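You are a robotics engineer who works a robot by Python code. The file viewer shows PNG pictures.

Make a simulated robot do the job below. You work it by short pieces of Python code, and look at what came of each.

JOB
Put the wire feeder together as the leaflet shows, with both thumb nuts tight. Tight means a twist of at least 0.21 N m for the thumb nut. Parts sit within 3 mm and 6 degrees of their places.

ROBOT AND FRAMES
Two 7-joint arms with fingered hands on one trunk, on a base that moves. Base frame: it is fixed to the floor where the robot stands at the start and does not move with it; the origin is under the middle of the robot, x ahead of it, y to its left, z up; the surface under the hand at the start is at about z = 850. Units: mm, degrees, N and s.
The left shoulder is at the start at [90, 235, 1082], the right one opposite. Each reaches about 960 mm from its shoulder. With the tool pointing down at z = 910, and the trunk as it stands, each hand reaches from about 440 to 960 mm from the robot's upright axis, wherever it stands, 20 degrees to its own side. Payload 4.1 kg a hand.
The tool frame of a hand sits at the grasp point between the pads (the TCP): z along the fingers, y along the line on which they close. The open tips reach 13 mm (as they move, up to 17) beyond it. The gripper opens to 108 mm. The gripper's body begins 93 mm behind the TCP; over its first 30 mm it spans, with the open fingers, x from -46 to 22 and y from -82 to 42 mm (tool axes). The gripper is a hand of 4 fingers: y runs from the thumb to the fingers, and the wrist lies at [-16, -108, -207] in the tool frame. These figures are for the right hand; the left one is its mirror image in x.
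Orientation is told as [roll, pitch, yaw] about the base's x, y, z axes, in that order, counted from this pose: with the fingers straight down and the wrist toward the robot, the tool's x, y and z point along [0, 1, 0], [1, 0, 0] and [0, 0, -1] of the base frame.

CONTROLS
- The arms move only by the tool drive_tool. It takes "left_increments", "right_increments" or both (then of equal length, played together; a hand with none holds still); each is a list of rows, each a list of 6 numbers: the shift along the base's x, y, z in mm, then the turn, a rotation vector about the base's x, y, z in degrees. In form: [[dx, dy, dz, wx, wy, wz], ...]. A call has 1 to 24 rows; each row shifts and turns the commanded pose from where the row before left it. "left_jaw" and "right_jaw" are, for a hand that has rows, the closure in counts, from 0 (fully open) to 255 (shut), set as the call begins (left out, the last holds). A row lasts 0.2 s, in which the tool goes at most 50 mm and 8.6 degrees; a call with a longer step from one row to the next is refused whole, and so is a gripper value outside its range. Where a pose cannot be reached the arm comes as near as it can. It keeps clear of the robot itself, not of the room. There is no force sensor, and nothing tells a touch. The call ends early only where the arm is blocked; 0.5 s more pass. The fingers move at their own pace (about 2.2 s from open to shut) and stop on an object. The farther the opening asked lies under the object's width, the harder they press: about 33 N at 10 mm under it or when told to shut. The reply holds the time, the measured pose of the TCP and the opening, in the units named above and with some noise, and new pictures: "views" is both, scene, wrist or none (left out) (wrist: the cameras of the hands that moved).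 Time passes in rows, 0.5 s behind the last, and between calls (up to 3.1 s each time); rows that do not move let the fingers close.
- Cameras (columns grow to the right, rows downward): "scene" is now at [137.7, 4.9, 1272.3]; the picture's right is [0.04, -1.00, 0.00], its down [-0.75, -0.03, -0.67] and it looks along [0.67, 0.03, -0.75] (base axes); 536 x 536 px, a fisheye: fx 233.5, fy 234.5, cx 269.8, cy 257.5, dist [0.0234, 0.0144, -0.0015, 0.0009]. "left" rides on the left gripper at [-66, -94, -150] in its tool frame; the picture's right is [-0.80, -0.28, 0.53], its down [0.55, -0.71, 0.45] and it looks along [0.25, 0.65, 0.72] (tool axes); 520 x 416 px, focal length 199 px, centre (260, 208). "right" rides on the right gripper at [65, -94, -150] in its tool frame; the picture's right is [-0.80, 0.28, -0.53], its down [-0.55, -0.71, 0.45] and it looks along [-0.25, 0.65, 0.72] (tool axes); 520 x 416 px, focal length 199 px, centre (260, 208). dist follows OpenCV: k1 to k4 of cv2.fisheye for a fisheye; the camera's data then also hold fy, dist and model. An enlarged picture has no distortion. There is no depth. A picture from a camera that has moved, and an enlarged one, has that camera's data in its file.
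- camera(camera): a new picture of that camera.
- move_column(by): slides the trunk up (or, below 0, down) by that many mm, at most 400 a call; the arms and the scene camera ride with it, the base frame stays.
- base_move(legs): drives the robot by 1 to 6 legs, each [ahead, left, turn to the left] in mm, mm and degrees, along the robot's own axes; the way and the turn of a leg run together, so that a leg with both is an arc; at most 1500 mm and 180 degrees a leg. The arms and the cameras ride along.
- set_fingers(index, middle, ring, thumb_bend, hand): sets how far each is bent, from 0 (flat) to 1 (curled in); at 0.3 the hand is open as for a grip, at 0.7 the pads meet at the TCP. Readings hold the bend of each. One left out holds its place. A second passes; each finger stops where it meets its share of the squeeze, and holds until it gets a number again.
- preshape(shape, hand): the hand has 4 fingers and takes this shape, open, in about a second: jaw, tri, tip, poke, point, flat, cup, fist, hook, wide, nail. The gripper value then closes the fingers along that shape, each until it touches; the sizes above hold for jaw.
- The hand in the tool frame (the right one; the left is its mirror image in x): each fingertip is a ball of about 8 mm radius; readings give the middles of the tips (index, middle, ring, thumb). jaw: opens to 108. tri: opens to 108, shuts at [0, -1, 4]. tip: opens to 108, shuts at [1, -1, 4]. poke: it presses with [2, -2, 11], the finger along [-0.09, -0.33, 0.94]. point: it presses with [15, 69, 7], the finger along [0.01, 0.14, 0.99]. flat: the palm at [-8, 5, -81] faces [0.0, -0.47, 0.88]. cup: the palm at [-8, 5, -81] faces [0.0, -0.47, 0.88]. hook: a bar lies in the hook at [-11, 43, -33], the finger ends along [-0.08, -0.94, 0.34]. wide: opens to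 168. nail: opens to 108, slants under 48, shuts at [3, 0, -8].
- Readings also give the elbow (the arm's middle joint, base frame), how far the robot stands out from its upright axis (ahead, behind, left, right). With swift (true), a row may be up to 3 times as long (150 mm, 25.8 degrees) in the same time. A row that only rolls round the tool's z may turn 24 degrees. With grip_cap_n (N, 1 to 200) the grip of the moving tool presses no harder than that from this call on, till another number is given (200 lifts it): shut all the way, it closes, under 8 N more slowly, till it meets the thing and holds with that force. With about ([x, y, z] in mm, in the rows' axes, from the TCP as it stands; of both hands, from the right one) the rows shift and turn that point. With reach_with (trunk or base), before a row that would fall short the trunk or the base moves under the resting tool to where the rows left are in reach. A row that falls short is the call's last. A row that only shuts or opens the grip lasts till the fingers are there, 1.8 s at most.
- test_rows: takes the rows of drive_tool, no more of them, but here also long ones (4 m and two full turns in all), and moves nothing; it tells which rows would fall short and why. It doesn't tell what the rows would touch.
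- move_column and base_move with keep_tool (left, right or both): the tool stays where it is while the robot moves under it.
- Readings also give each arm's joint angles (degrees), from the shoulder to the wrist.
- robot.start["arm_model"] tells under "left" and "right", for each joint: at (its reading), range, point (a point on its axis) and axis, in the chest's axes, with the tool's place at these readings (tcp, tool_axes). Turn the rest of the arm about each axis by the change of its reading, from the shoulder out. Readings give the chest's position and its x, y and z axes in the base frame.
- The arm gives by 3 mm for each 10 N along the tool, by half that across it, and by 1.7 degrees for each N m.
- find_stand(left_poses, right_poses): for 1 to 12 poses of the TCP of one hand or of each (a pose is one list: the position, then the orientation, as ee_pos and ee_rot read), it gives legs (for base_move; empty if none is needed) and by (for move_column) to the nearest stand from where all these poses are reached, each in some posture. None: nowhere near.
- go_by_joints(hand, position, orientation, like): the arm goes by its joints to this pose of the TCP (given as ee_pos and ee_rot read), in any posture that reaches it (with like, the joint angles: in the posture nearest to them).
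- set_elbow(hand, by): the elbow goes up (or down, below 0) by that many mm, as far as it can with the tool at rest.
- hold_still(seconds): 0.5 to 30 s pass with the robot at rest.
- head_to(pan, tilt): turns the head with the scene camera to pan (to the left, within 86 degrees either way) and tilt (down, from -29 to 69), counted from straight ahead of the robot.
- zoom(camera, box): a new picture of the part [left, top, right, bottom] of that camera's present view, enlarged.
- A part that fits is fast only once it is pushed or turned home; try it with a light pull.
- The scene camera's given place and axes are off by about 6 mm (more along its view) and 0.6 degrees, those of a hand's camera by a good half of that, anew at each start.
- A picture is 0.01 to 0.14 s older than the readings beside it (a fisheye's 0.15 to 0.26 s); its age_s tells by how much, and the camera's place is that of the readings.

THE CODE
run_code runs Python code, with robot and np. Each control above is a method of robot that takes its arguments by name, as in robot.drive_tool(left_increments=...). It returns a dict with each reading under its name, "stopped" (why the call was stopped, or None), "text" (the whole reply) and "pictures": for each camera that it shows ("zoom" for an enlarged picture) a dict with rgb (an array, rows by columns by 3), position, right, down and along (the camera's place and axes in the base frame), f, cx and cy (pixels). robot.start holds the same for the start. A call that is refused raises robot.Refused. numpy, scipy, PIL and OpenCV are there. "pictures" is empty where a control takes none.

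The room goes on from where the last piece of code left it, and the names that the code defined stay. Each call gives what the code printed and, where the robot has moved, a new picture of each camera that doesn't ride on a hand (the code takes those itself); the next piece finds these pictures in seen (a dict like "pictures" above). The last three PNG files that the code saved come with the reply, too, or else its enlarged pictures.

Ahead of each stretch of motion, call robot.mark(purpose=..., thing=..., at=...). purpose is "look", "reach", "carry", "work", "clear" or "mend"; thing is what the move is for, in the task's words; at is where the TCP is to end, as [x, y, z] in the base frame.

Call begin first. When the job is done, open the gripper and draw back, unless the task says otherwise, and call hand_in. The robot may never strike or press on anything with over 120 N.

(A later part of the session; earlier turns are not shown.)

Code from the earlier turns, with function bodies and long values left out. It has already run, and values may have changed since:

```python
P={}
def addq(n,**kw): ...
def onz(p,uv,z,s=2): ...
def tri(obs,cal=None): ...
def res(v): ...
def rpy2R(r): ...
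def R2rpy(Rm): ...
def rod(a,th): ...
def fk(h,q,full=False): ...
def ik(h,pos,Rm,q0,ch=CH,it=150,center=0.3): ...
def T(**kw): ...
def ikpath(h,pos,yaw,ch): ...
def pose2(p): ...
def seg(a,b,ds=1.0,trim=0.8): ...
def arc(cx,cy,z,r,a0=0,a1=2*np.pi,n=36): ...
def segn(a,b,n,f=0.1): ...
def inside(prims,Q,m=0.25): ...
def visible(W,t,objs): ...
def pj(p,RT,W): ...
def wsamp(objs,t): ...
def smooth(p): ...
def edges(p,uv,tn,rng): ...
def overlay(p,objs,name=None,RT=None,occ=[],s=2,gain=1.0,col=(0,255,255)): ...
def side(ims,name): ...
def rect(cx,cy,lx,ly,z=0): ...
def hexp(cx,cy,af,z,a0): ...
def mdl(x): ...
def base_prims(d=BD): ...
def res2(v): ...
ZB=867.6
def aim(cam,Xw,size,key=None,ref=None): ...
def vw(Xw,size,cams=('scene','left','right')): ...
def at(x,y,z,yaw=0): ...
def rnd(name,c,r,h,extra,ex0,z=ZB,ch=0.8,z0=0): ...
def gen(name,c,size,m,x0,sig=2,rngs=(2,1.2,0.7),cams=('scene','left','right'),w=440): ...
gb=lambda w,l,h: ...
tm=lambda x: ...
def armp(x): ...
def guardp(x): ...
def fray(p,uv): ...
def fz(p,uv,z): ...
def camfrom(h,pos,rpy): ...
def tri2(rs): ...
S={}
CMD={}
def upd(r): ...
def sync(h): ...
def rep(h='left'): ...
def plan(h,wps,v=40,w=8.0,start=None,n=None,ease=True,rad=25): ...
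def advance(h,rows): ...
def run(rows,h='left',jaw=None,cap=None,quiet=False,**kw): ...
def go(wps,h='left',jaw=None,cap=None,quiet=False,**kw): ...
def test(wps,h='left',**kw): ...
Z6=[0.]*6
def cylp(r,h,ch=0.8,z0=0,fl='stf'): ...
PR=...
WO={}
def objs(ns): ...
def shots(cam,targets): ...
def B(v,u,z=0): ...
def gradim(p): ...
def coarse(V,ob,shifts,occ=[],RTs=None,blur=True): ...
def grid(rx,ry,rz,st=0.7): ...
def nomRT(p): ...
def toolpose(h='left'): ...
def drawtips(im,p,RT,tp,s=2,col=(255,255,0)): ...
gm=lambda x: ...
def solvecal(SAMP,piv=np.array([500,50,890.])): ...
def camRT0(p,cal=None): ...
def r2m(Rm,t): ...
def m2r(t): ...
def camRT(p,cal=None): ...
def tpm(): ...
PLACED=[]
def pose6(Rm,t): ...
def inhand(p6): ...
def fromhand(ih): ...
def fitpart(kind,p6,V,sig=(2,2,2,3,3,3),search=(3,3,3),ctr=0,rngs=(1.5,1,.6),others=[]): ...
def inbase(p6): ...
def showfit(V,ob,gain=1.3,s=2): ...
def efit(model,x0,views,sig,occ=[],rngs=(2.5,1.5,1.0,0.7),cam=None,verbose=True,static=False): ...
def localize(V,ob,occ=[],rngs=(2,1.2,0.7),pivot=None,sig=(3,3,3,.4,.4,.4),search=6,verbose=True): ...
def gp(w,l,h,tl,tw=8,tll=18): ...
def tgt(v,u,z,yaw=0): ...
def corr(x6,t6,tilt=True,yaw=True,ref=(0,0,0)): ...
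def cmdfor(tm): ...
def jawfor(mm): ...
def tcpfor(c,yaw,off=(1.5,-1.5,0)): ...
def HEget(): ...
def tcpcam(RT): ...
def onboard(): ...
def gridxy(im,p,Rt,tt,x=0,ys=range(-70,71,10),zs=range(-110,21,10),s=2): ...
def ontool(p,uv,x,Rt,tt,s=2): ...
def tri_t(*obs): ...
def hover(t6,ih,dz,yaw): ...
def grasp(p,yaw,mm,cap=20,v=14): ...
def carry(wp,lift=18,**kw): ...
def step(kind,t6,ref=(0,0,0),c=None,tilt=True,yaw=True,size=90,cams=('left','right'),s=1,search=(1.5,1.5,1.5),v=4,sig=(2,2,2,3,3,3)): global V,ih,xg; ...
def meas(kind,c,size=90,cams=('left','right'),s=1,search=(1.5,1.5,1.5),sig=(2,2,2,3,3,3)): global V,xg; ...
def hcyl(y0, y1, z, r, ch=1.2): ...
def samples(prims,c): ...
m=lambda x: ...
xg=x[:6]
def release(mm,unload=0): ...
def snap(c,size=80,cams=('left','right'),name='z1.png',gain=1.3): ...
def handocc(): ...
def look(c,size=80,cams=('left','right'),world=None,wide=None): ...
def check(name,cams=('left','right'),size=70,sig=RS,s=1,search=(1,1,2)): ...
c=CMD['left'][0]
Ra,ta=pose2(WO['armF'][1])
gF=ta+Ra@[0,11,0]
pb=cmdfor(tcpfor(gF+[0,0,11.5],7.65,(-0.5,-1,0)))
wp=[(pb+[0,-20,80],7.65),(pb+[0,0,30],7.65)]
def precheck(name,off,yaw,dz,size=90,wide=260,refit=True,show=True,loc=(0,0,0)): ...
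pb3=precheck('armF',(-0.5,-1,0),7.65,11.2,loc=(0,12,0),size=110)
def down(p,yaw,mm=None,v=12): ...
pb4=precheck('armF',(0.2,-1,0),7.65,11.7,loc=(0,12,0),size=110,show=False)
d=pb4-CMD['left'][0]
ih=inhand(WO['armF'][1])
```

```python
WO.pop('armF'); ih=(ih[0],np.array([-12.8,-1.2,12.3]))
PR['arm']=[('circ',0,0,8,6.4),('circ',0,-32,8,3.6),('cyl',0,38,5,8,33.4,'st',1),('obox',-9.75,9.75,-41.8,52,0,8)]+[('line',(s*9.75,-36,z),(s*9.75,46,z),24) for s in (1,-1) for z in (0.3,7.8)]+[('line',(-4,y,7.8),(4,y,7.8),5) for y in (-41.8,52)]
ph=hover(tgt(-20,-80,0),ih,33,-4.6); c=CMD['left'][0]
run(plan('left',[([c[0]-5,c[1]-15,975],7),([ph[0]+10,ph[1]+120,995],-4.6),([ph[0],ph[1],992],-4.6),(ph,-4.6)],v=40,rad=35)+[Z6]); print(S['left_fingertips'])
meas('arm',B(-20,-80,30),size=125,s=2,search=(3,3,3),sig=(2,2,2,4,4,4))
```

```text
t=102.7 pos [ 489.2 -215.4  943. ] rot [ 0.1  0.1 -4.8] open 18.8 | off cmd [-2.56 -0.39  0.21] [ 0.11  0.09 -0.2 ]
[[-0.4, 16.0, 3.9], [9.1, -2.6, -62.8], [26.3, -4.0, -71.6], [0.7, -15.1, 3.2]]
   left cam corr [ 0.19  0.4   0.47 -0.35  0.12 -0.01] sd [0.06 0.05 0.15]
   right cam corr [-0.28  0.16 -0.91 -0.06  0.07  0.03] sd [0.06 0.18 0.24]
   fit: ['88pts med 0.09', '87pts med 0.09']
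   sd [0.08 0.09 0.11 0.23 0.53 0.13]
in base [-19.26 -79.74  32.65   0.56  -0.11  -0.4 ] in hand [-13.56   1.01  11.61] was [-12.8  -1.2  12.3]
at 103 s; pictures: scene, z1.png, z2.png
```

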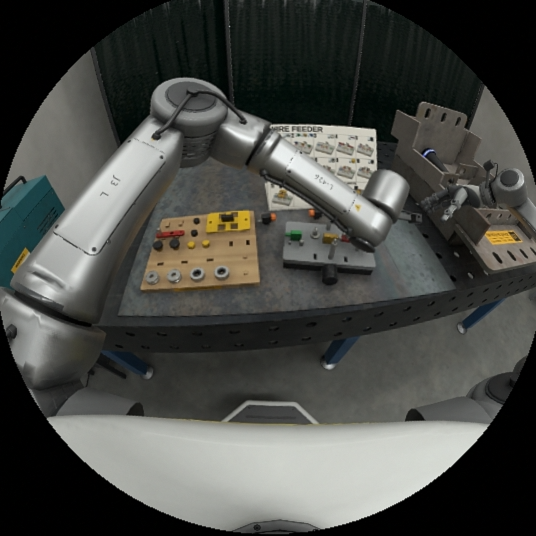

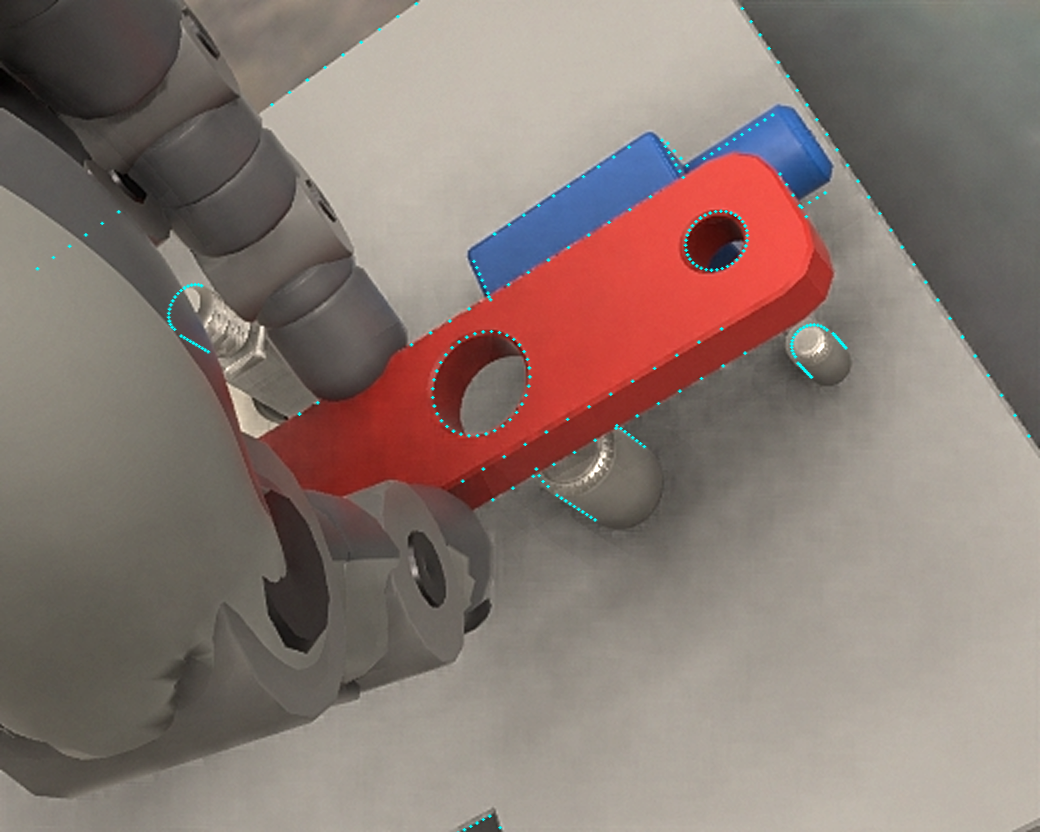

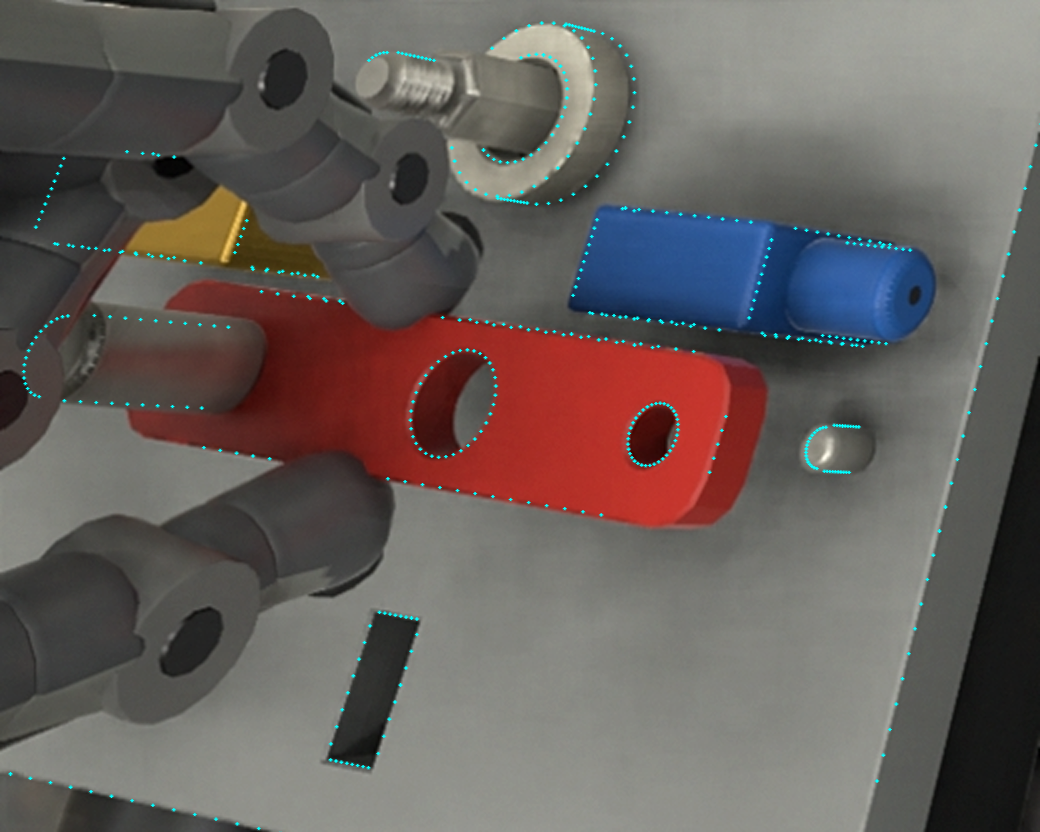

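```python
PR['arm'][2]=('cyl',0,38,5.9,8,32.5,'st',1)
AS=(2,2,2,4,4,4)
step('arm',tgt(-20,-80,18.6),tilt=False,size=125,sig=AS,v=6)
```

```text
move [ -0.85  -0.2  -14.05] [ 0.   0.  -4.2]
t=104.0 pos [ 488.8 -217.4  928.5] rot [ 0.2  0.1 -4.2] open 18.8 | off cmd [-2.11 -2.19 -0.24] [0.21 0.09 0.  ]
   left cam corr [-1.92 -0.34 -0.84 -0.3   0.11 -0.09] sd [0.07 0.06 0.16]
   right cam corr [-0.26  0.14 -1.04 -0.07  0.07 -0.01] sd [0.08 0.24 0.31]
   fit: ['94pts med 0.11', '75pts med 0.08']
   sd [0.08 0.1  0.13 0.3  0.44 0.15]
in base [-19.7  -81.41  18.11   0.34   0.    -0.18] in hand [-13.26   0.66  11.62] was [-13.56   1.01  11.61]
at 104 s; pictures: scene, z1.png, z2.png
```

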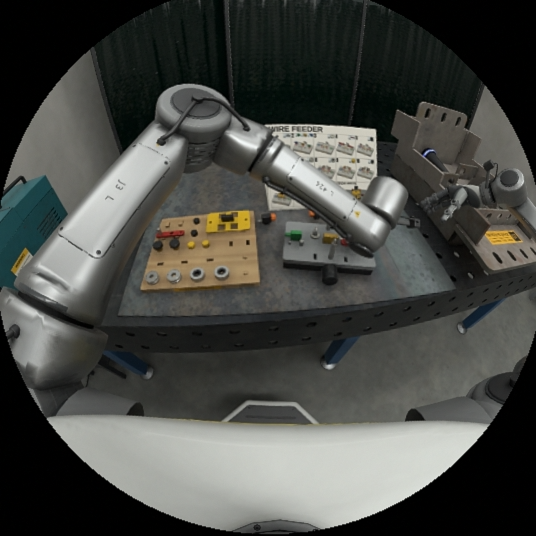

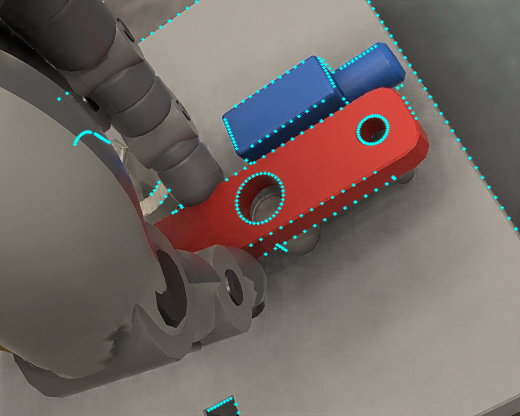

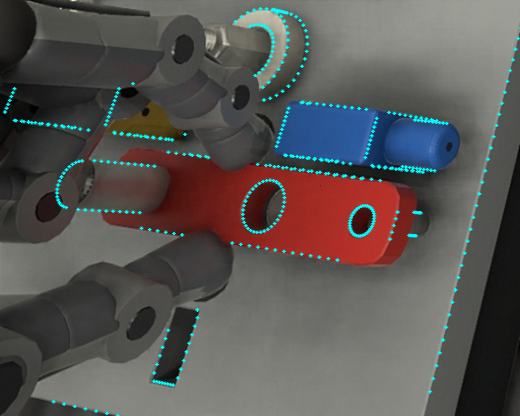

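```python
ih=inhand(xg); p,e=corr(xg,tgt(-20,-80.35,18.1),tilt=False)
run(plan('left',[(p,e)])+[[0,0,-1.5,0,0,0],[0,0,-3,0,0,0],[0,0,-3.5,0,0,0]])
meas('arm',B(-20,-80,16),size=125,search=(1.5,1.5,3),sig=AS)
```

```text
t=105.3 pos [ 489.5 -215.3  922.2] rot [ 0.2  0.1 -4.2] open 19.1 | off cmd [-1.16 -1.17  1.47] [ 0.21  0.09 -0.18]
   left cam corr [ 0.54 -0.43 -1.77  0.1  -0.19 -0.03] sd [0.08 0.05 0.18]
   right cam corr [-0.75 -1.17 -0.37 -0.07  0.03  0.05] sd [0.14 0.33 0.42]
   fit: ['85pts med 0.06', '74pts med 0.13']
   sd [0.1  0.1  0.13 0.3  0.59 0.15]
in base [-20.19 -80.49  10.12   0.16  -0.9   -2.2 ] in hand [-14.49  -0.36  13.31] was [-13.26   0.66  11.62]
at 105 s; pictures: scene, z1.png, z2.png
```

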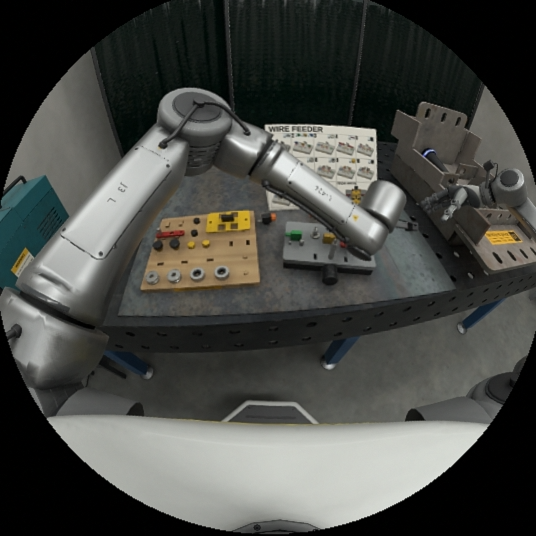

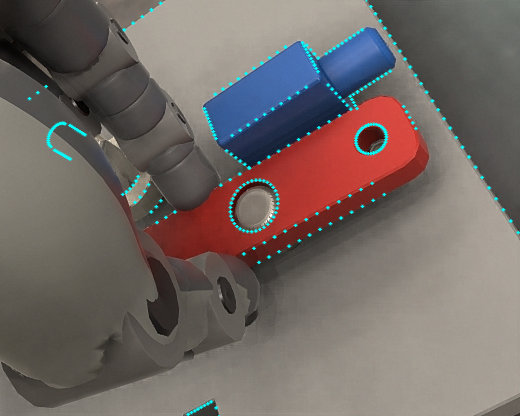

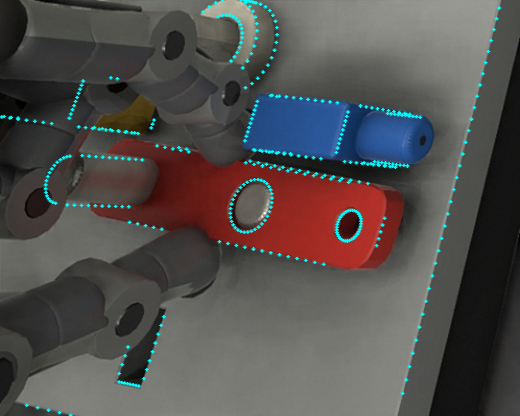

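```python
ih=inhand(xg); b=inbase(xg); p,e=corr(xg,tgt(b[0],b[1]+0.2,b[2]),tilt=False); print(p-CMD['left'][0],e)
run(plan('left',[(p,e)])+[[0,0,-1.5,0,0,0],[0,0,-2,0,0,0],[0,0,-2,0,0,0]])
meas('arm',B(-20,-80,10),size=125,search=(1,1,3),sig=AS,s=2)
```

```text
[-0.54  0.24  0.  ] [ 0.    0.   -1.83]
t=106.6 pos [ 488.3 -215.3  917. ] rot [ 0.2  0.1 -2.4] open 18.4 | off cmd [-1.82 -1.42  1.77] [ 0.2   0.09 -0.57]
   left cam corr [-1.1   1.23 -1.52 -0.19 -0.08 -0.08] sd [0.08 0.06 0.18]
   right cam corr [-0.64 -0.06 -1.59  0.08 -0.02  0.05] sd [0.08 0.48 0.59]
   fit: ['81pts med 0.12', '83pts med 0.07']
   sd [0.1  0.11 0.14 0.31 0.61 0.11]
in base [-19.7  -79.71   5.45  -0.17   0.28  -0.78] in hand [-13.67   0.91  12.79] was [-14.49  -0.36  13.31]
at 107 s; pictures: scene, z1.png, z2.png
```

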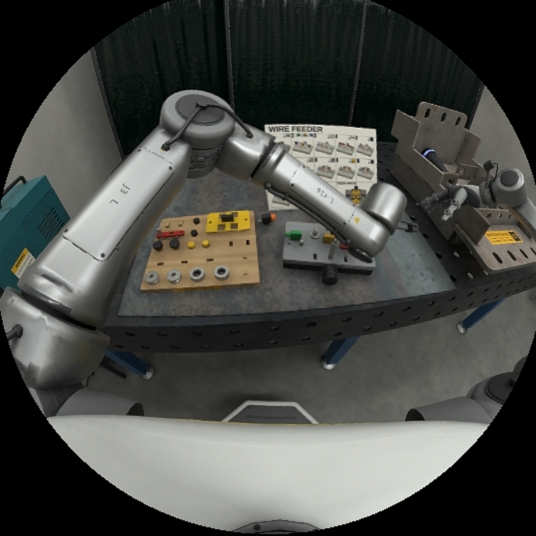

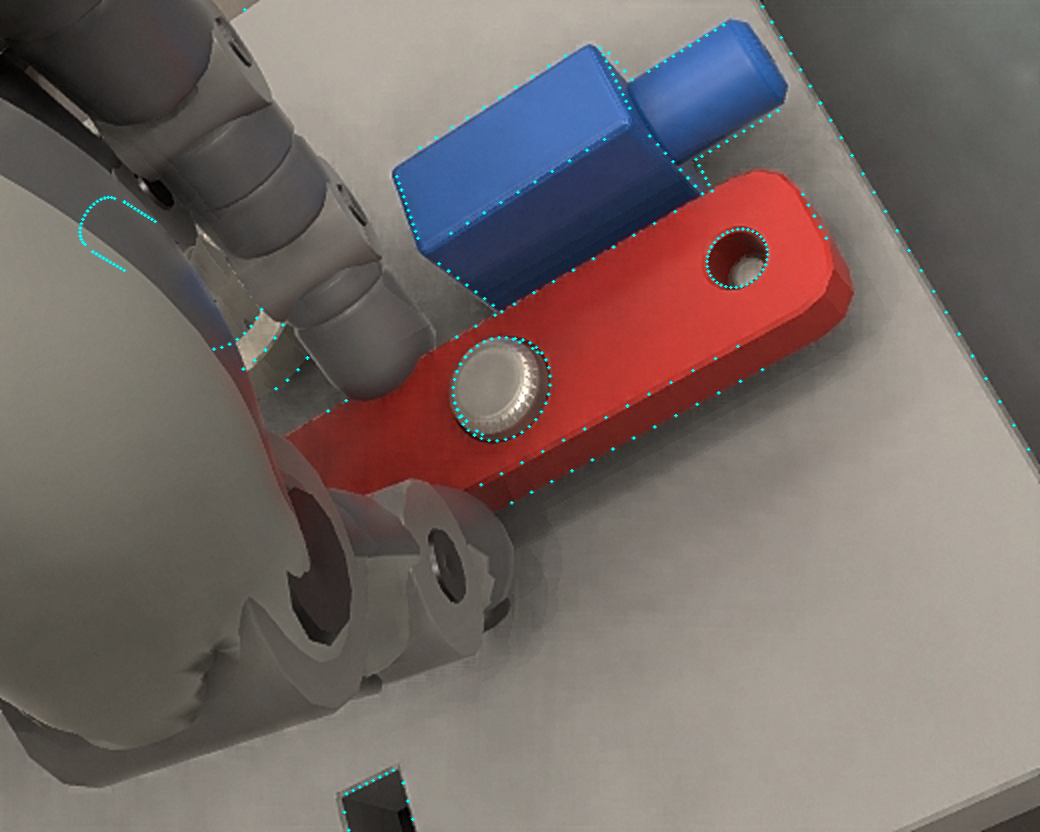

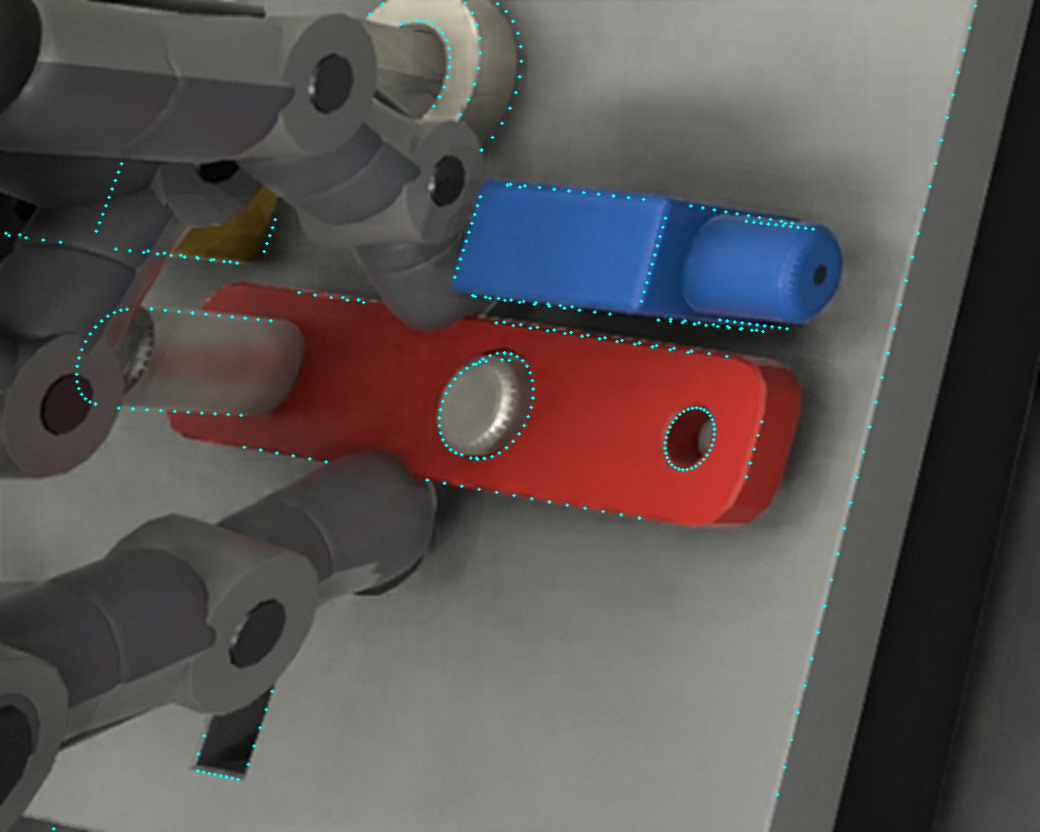

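```python
run([[0,0,-2,0,0,0],[0,0,-1.7,0,0,0]])
robot.mark(purpose='clear',thing='pressure arm',at=[488,-215,995])
run([Z6],jaw=jawfor(28),cap=200,quiet=True); print(S['left_opening'])
WO['armR']=('arm',tgt(-20,-80,0)); PLACED.append('armR'); check('armR',size=125,sig=AS,search=(1,1,3))
Ra,ta=pose2(WO['armN'][1]); gN=ta+Ra@[0,11.5,0]
pb=cmdfor(tcpfor(gN+[0,0,11.7],-172.35,(0.2,-1,0))); print(pb)
c=CMD['left'][0]
wp=[(c+[0,0,85],-5),((520,50,1010),-70),(pb+[0,-10,85],-165),(pb+[0,0,32],-172.35)]
test(wp,v=42,w=8.3,rad=30)
```

```text
t=107.5 pos [ 489.4 -213.8  912. ] rot [ 0.2  0.1 -2.4] open 18.4 | off cmd [-0.72  0.08  0.47] [ 0.2   0.09 -0.57]
25.9
   left cam corr [ 1.42  0.21 -0.77 -0.22 -0.1  -0.01] sd [0.11 0.06 0.21]
   right cam corr [-0.69  0.22 -1.91  0.14 -0.1  -0.04] sd [0.06 0.35 0.41]
   fit: ['82pts med 0.09', '79pts med 0.13']
   sd [0.09 0.11 0.14 0.34 0.51 0.13]
armR in base [-19.43 -79.84  -0.41   0.48  -1.37  -0.86]
[555.19 343.38 889.32]
24 every row is in reach
left fingertips at the last pose, as now bent (base frame): [[535.0, 340.0, 919.0], [559.0, 333.0, 986.0], [562.0, 316.0, 994.0], [574.0, 343.0, 920.0]]
at 109 s; pictures: scene, z1.png
```

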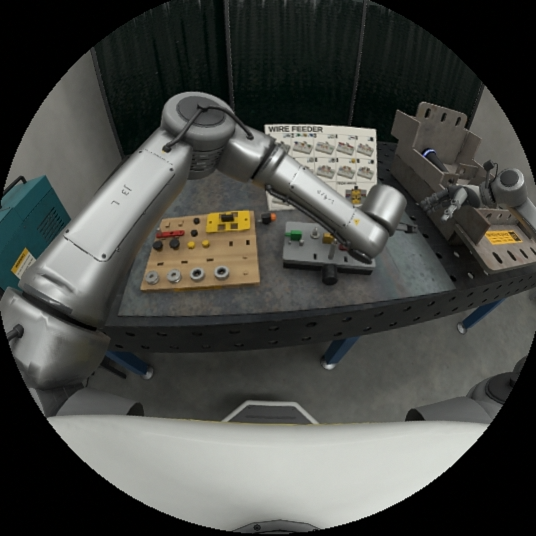

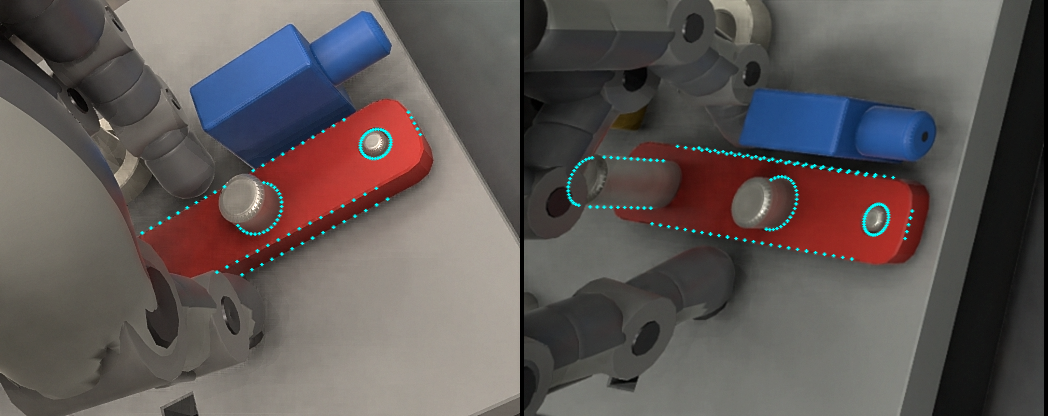

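```python
robot.mark(purpose='reach',thing='pressure arm',at=pb.tolist())
run(plan('left',wp,v=42,w=8.3,rad=30)[:24]); print(S['left_joint angles'])
pb3=precheck('armN',(0.2,-1,0),-172.35,11.7,loc=(0,11.5,0),size=110); print(pb3-CMD['left'][0])
```

```text
t=114.1 pos [554.5 339.4 923.1] rot [   0.4   -0.2 -172.4] open 28.9 | off cmd [-0.69 -3.98  1.78] [-0.42  0.15 -0.05]
[84.4, 52.6, -83.8, 67.8, 123.4, -110.4, -138.7]
   corr [ 1.4   1.4  -0.99  0.26 -0.13 -0.01] tcp by camera [557.94 342.22 920.07] [  -0.08   -0.12 -172.25] by reading [556.88 339.6  920.73]
   fit: ['70pts med 0.11']
   part shift [-0.14  0.31 -0.44]
[ -1.72   0.22 -32.06]
at 114 s; pictures: scene, z1.png
```

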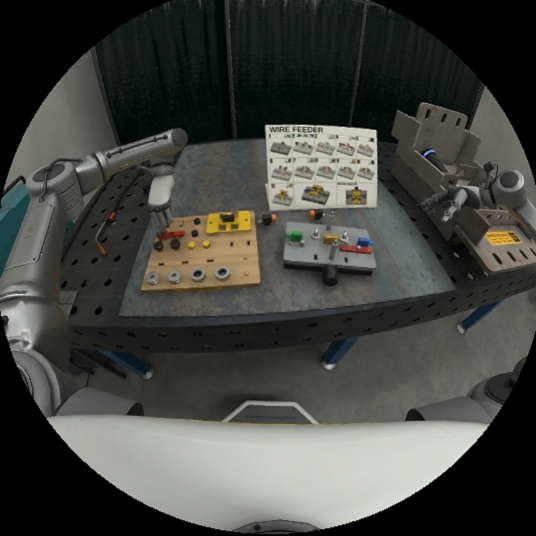

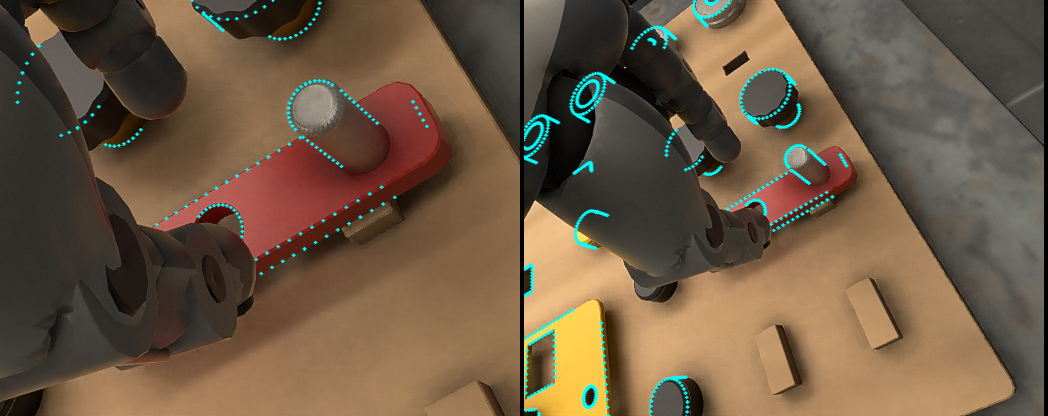

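```python
PR['arm'][3]=('obox',-9.75,9.75,-41.8,53.8,0,8); PR['arm'][-1]=('line',(-4,53.8,7.8),(4,53.8,7.8),5)
down(pb3+[0,0,0.3],-172.35)
pb4=precheck('armN',(0.2,-1,0),-172.35,11.7,loc=(0,11.5,0),size=110,show=False); d=pb4-CMD['left'][0]; print(d)
run([[*map(float,np.clip(0.7*d,-1.5,1.5)),0,0,0]]+[Z6]*4,jaw=255,cap=12); print(S['left_fingertips'])
assert 11<S['left_opening']<20.5
robot.mark(purpose='carry',thing='pressure arm',at=B(-20,68,12).tolist())
run([[0,0,8,0,0,0],[0,0,12,0,0,0]]); print(S['left_fingertips'])
snap(gN+[0,0,24],size=120,name='z3.png',cams=('left','scene'))
assert 15<S['left_opening']<20.5
ih=(rpy2R([0,0,-172.35]).T@pose2(WO['armN'][1])[0],np.array([11.5,0,12])); WO.pop('armN')
ph=hover(tgt(-20,80,0),ih,33,-4.6); c=CMD['left'][0]
run(plan('left',[([c[0]-3,c[1]-5,965],-166),([520,120,1000],-70),([ph[0],ph[1]+15,985],-12),([ph[0],ph[1],972],-4.6),(ph,-4.6)],v=40,w=8.4,rad=35)+[Z6]); print(S['left_fingertips'])
meas('arm',B(-20,70,30),size=125,s=2,search=(3,3,3),sig=(2,2,2,4,4,4))
```

```text
t=115.1 pos [553.  341.7 890.3] rot [   0.2   -0.3 -172.3] open 28.9 | off cmd [-0.47 -1.9   0.74] [-0.24  0.27  0.05]
   corr [-0.6   1.01 -0.3   0.24 -0.02 -0.08] tcp by camera [556.11 343.34 888.55] [  -0.14   -0.15 -172.2 ] by reading [555.38 341.94 887.93]
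   fit: ['68pts med 0.11']
   part shift [0.23 0.17 0.61]
[ 0.48 -1.04 -0.03]
t=117.0 pos [553.1 339.9 891.6] rot [   0.2   -0.2 -172.3] open 19.0 | off cmd [-0.71 -2.97  2.06] [-0.22  0.17  0.05]
[[-0.8, 14.5, 4.4], [8.5, -4.2, -61.5], [26.7, -5.2, -69.8], [-0.2, -15.6, 2.7]]
t=117.9 pos [553.3 340.4 911.3] rot [   0.2   -0.2 -172.3] open 19.1 | off cmd [-0.51 -2.47  1.76] [-0.22  0.17  0.05]
[[-0.8, 14.5, 4.4], [8.0, -3.0, -63.4], [26.9, -3.3, -70.8], [0.2, -15.8, 1.9]]
t=123.1 pos [502.1 -81.4 946.5] rot [ 0.2  0.3 -4.8] open 18.0 | off cmd [ 0.25 -1.72  4.19] [ 0.22  0.28 -0.2 ]
[[-0.8, 14.5, 4.4], [8.0, -3.0, -63.4], [26.9, -3.3, -70.8], [-0.1, -15.1, 3.3]]
   left cam corr [ 1.18 -0.36 -0.66 -0.27  0.06  0.1 ] sd [0.08 0.03 0.15]
   right cam corr [-1.17 -1.02 -0.24 -0.07  0.04  0.08] sd [0.06 0.18 0.15]
   fit: ['54pts med 0.04', '74pts med 0.08']
   sd [0.08 0.11 0.1  0.11 0.37 0.13]
in base [-18.51  79.83  34.99  -0.82   0.63 178.85] in hand [11.37  0.09 13.05] was [11.5  0.  12. ]
at 123 s; pictures: scene, z3.png, z1.png, z2.png
```

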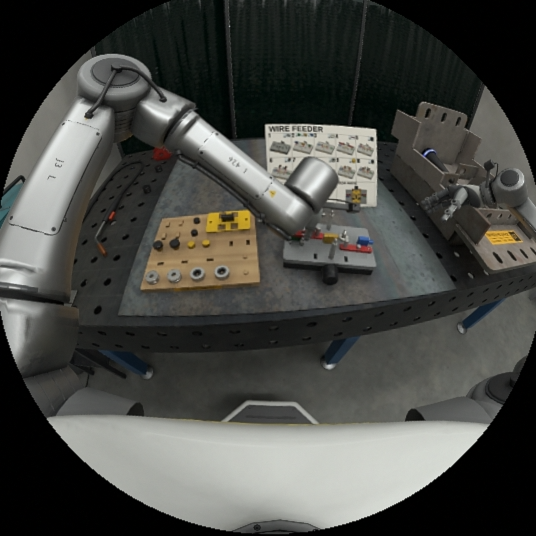

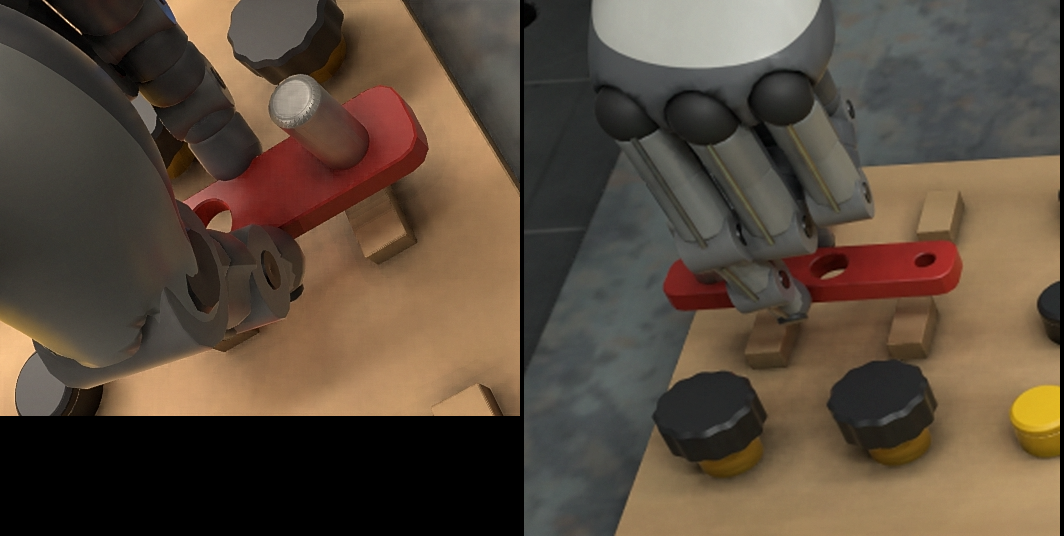

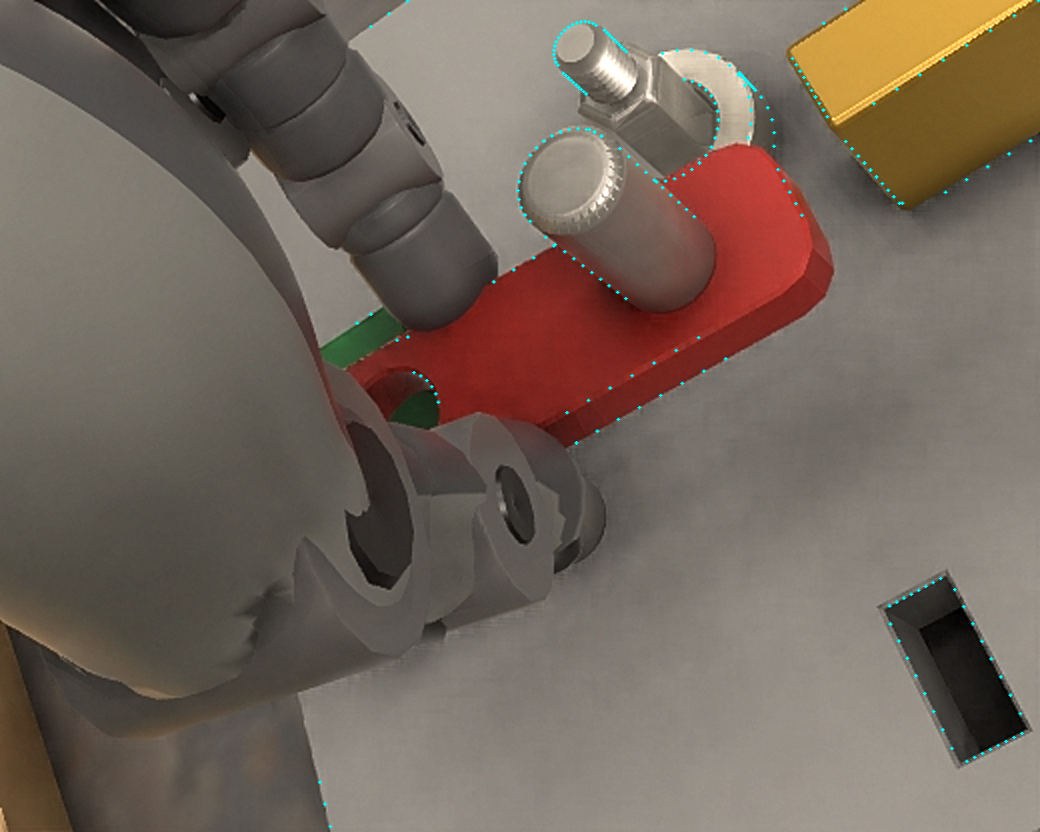

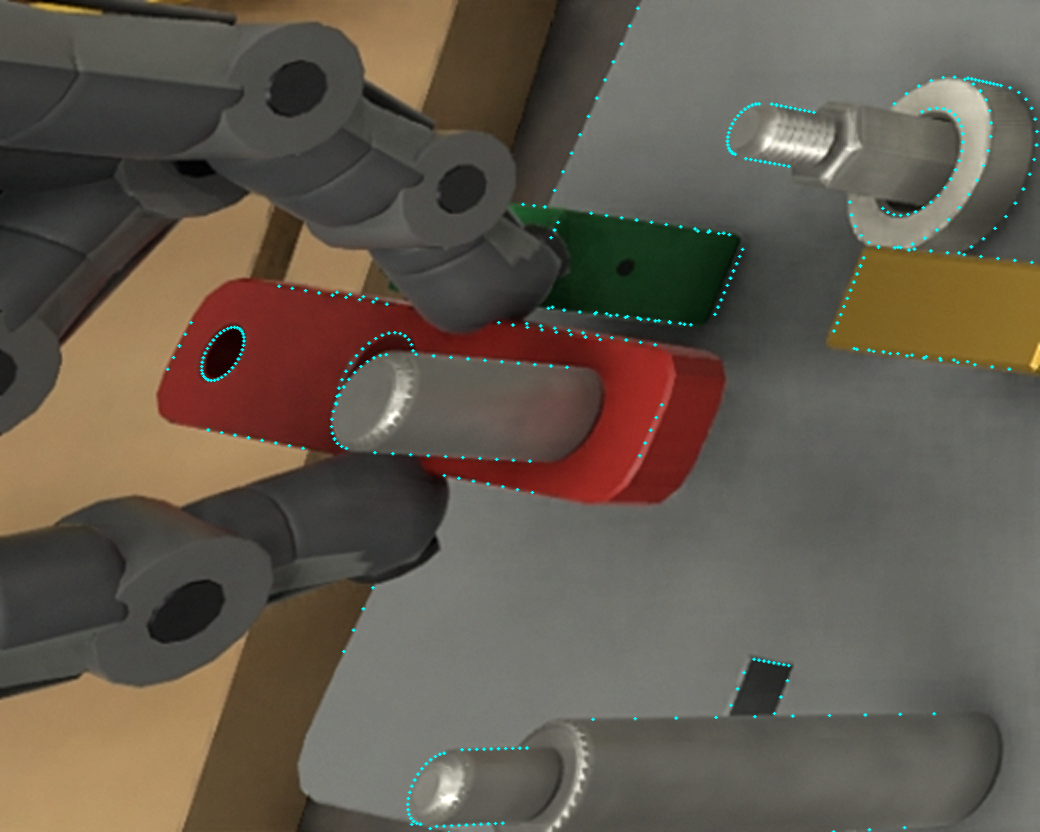

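```python
ih=inhand(xg); p,e=corr(xg,tgt(-19.8,80,19.6,180),tilt=False); print(p-CMD['left'][0],e)
go([([p[0],p[1],CMD['left'][0][2]-4],e),(p,e)],v=6,rad=2)
meas('arm',B(-20,70,22),size=125,sig=AS,search=(1.5,1.5,2.5))
```

```text
[ -1.04   0.25 -15.39] [ 0.    0.   -3.45]
t=124.4 pos [501.7 -81.1 928.6] rot [ 0.3 -0.2 -3.8] open 18.0 | off cmd [ 0.89 -1.68  1.68] [ 0.29 -0.22 -0.35]
   left cam corr [ 0.31 -0.4  -0.91 -0.33  0.11 -0.07] sd [0.08 0.03 0.14]
   right cam corr [-1.01 -1.2  -0.23 -0.05  0.05  0.01] sd [0.06 0.18 0.15]
   fit: ['52pts med 0.12', '61pts med 0.11']
   sd [0.1  0.12 0.12 0.14 0.45 0.17]
in base [-19.33  80.08  18.09  -1.     0.82 179.6 ] in hand [11.32 -0.22 12.07] was [11.37  0.09 13.05]
at 124 s; pictures: scene, z1.png, z2.png
```

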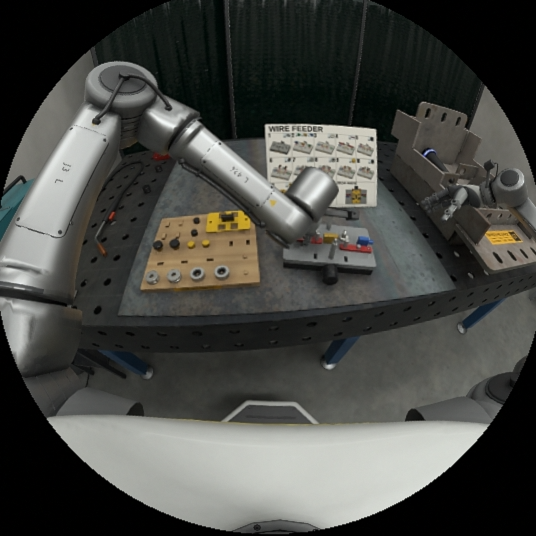

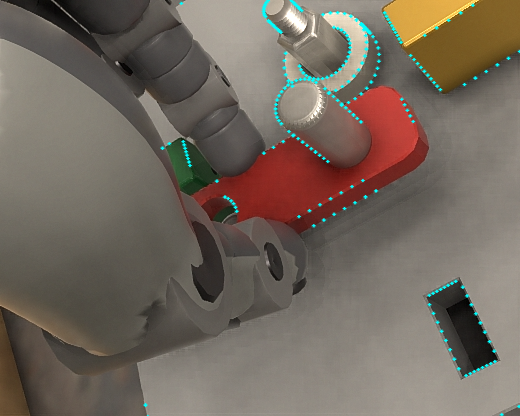

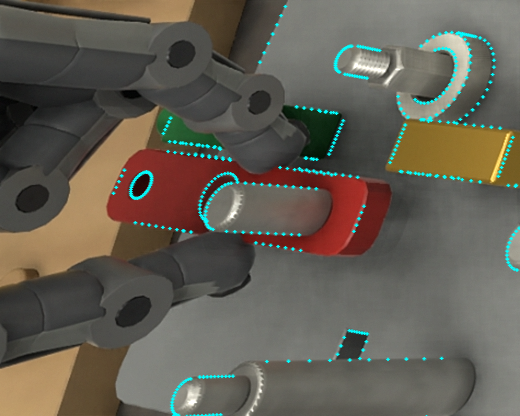

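```python
ih=inhand(xg); p,e=corr(xg,tgt(-19.95,80,18.1,180),tilt=False)
run(plan('left',[(p,e)])+[[0,0,-1.5,0,0,0],[0,0,-3,0,0,0],[0,0,-3.3,0,0,0]])
meas('arm',B(-20,70,16),size=125,search=(1.5,1.5,3),sig=AS)
```

```text
t=125.7 pos [500.6 -80.4 920.9] rot [ 0.3 -0.2 -3.3] open 18.0 | off cmd [ 0.34 -0.95  1.76] [ 0.29 -0.22 -0.24]
   left cam corr [ 0.61 -0.11 -0.98 -0.31  0.08 -0.14] sd [0.08 0.03 0.13]
   right cam corr [-1.01 -1.06 -0.44 -0.07  0.05  0.05] sd [0.06 0.18 0.15]
   fit: ['48pts med 0.09', '71pts med 0.11']
   sd [0.09 0.12 0.13 0.17 0.43 0.13]
in base [-20.12  80.32   9.26  -0.61   1.54 179.9 ] in hand [10.93  0.23 13.2 ] was [11.32 -0.22 12.07]
at 126 s; pictures: scene, z1.png, z2.png
```

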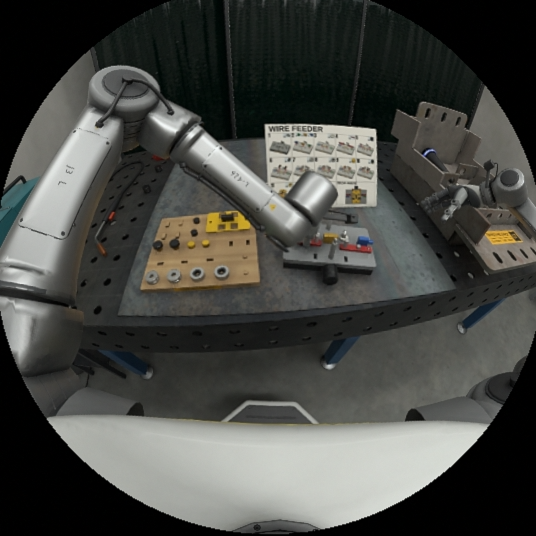

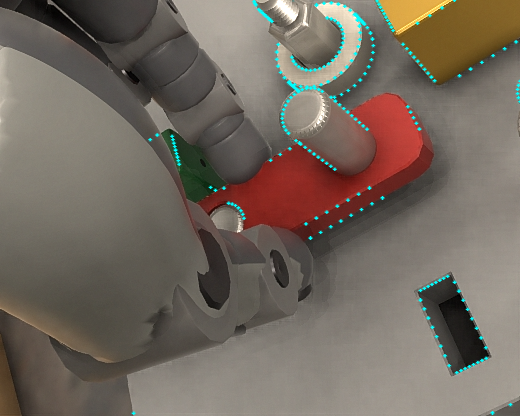

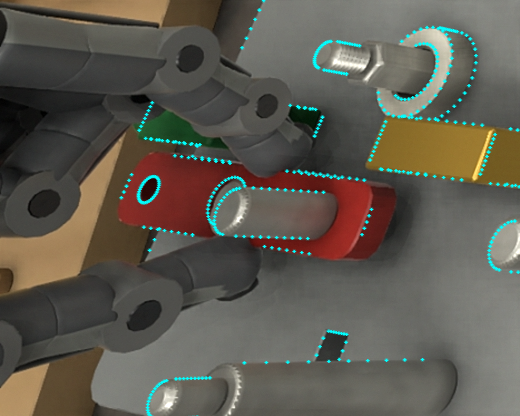

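```python
run([[0,-0.2,-2,0,0,0],[0,0,-2.7,0,0,0],[0,0,-2.7,0,0,0]])
ih=inhand(xg+[0,0,-7.4,0,0,0]); meas('arm',B(-20,70,10),size=125,search=(1,1,3),sig=AS)
b=inbase(xg); assert b[2]<4 and abs(b[3])<3
robot.mark(purpose='clear',thing='pressure arm',at=[501,-80,985])
run([Z6],jaw=jawfor(28),cap=200,quiet=True); print(S['left_opening'])
WO['armL']=('arm',tgt(-20,80,0,180)); PLACED.append('armL'); check('armL',size=125,sig=AS,search=(1,1,3))
pb=cmdfor(tcpfor(WO['capK1'][1][:3]+[0,0,15],-55,(0,-0.5,0))); print(pb)
c=CMD['left'][0]
wp=[(c+[0,0,65],-4),((545,120,980),-35),(pb+[0,-10,75],-55),(pb+[0,0,26],-55)]
test(wp,v=42,w=8.3,rad=30)
```

```text
t=126.8 pos [499.7 -81.2 913.6] rot [ 0.4 -0.1 -3.2] open 18.0 | off cmd [-0.56 -1.55  1.86] [ 0.39 -0.12 -0.14]
   left cam corr [-0.43  0.28 -0.15 -0.24  0.1   0.  ] sd [0.08 0.04 0.13]
   right cam corr [-1.05 -1.2  -0.47 -0.13  0.04  0.06] sd [0.06 0.2  0.16]
   fit: ['54pts med 0.11', '69pts med 0.10']
   sd [0.09 0.11 0.11 0.12 0.34 0.13]
in base [-20.22  80.18   2.97  -2.45   0.06 179.45] in hand [11.61  1.03 12.21] was [11.75  1.12 13.33]
28.9
   left cam corr [-0.57  0.32 -0.16 -0.25  0.1   0.03] sd [0.07 0.04 0.13]
   right cam corr [-1.05 -0.99 -0.58 -0.11  0.05  0.04] sd [0.05 0.19 0.14]
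   fit: ['65pts med 0.12', '88pts med 0.10']
   sd [0.07 0.1  0.1  0.13 0.31 0.13]
armL in base [-20.26  80.06   0.25   0.35  -0.7  178.89]
[567.5  258.36 883.88]
12 every row is in reach
left fingertips at the last pose, as now bent (base frame): [[578.0, 239.0, 908.0], [571.0, 266.0, 968.0], [586.0, 277.0, 978.0], [555.0, 275.0, 909.0]]
at 128 s; pictures: scene, z2.png, z1.png
```

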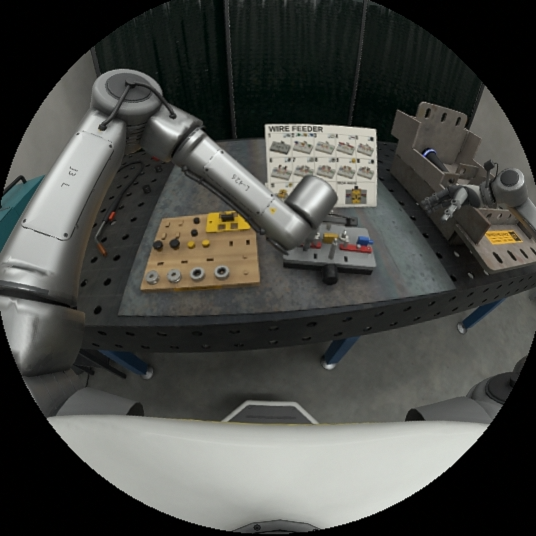

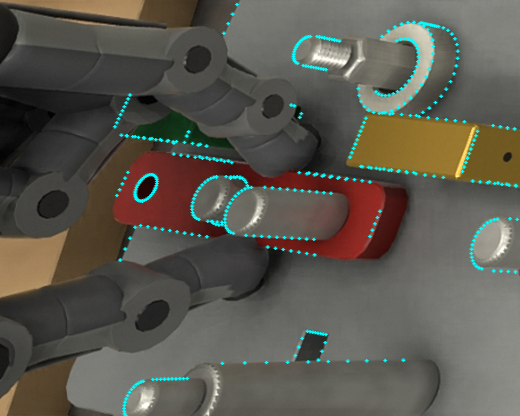

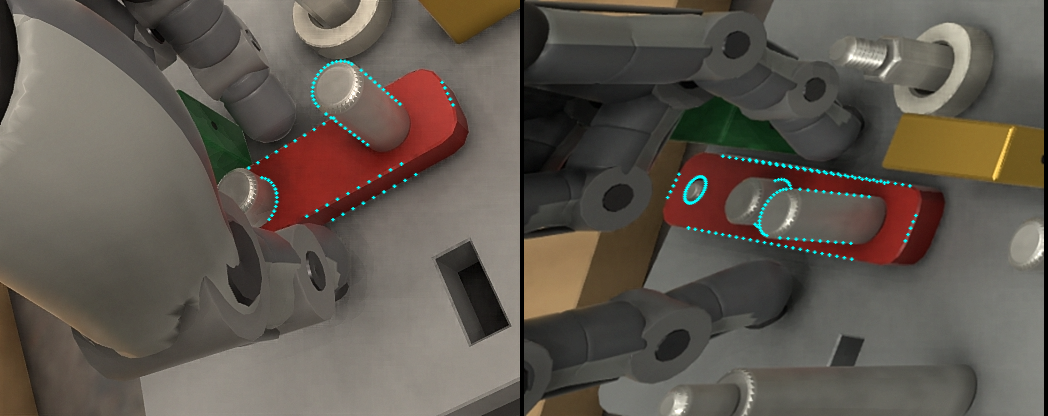

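```python
robot.mark(purpose='reach',thing='black cap',at=pb.tolist())
run(plan('left',wp,v=42,w=8.3,rad=30)+[Z6])
def pick(name,yaw,dz,mm,off=(0,-0.5,0),cap=15,lo=0,hi=99,loc=(0,0,0),size=90,wait=3):
    p=precheck(name,off,yaw,dz,loc=loc,size=size,show=False); print('descent',p-CMD['left'][0])
    down(p+[0,0,0.4],yaw,mm)
    p=precheck(name,off,yaw,dz,loc=loc,size=size,show=False); d=p-CMD['left'][0]; print('rest',d)
    d=np.clip(0.7*d,-1.5,1.5)
    run([[*map(float,d),0,0,0]]+[Z6]*wait,jaw=255,cap=cap); print(S['left_fingertips'])
    c=WO[name][1][:3]+pose2(WO[name][1])[0]@np.array(loc,float); snap(c+[0,0,8],size=size,name='z3.png',cams=('left','scene'))
    assert lo<S['left_opening']<hi
    Rt=rpy2R([0,0,yaw]); Rp,tp_=pose2(WO[name][1])
    return (Rt.T@Rp,np.array(off,float)+[0,0,dz]-Rt.T@Rp@np.array(loc,float))
ih=pick('capK1',-55,15,32,cap=15,lo=14,hi=23)
```

```text
t=131.1 pos [566.8 256.7 911.1] rot [  0.2   0.  -55. ] open 29.5 | off cmd [-0.7  -1.66  1.22] [ 0.11 -0.16 -0.  ]
   corr [-0.31  0.04 -0.88 -0.03  0.18  0.07] tcp by camera [569.05 256.51 908.99] [  0.02   0.12 -54.89] by reading [569.48 256.96 908.62]
   fit: ['33pts med 0.04']
   part shift [ 0.05  0.05 -0.  ]
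descent [ -0.02   0.69 -26.12]
t=132.1 pos [568.3 259.3 885.4] rot [  0.2   0.1 -55. ] open 33.3 | off cmd [0.82 0.25 1.24] [ 0.2  -0.11 -0.  ]
   corr [-0.48  0.23 -1.09 -0.02  0.19 -0.01] tcp by camera [569.27 259.29 884.05] [  0.04   0.16 -54.87] by reading [570.97 259.6  882.93]
   fit: ['46pts med 0.06']
   part shift [ 0.06 -0.   -0.  ]
rest [-0.23 -2.15 -0.88]
t=133.4 pos [566.3 256.7 885.6] rot [  0.2   0.1 -55. ] open 21.1 | off cmd [-1.01 -0.85  2.06] [ 0.2  -0.11 -0.  ]
[[-1.2, 13.2, 4.3], [9.6, -3.8, -53.3], [26.7, -6.8, -62.7], [-0.7, -17.6, 2.2]]
at 133 s; pictures: scene, z3.png
```

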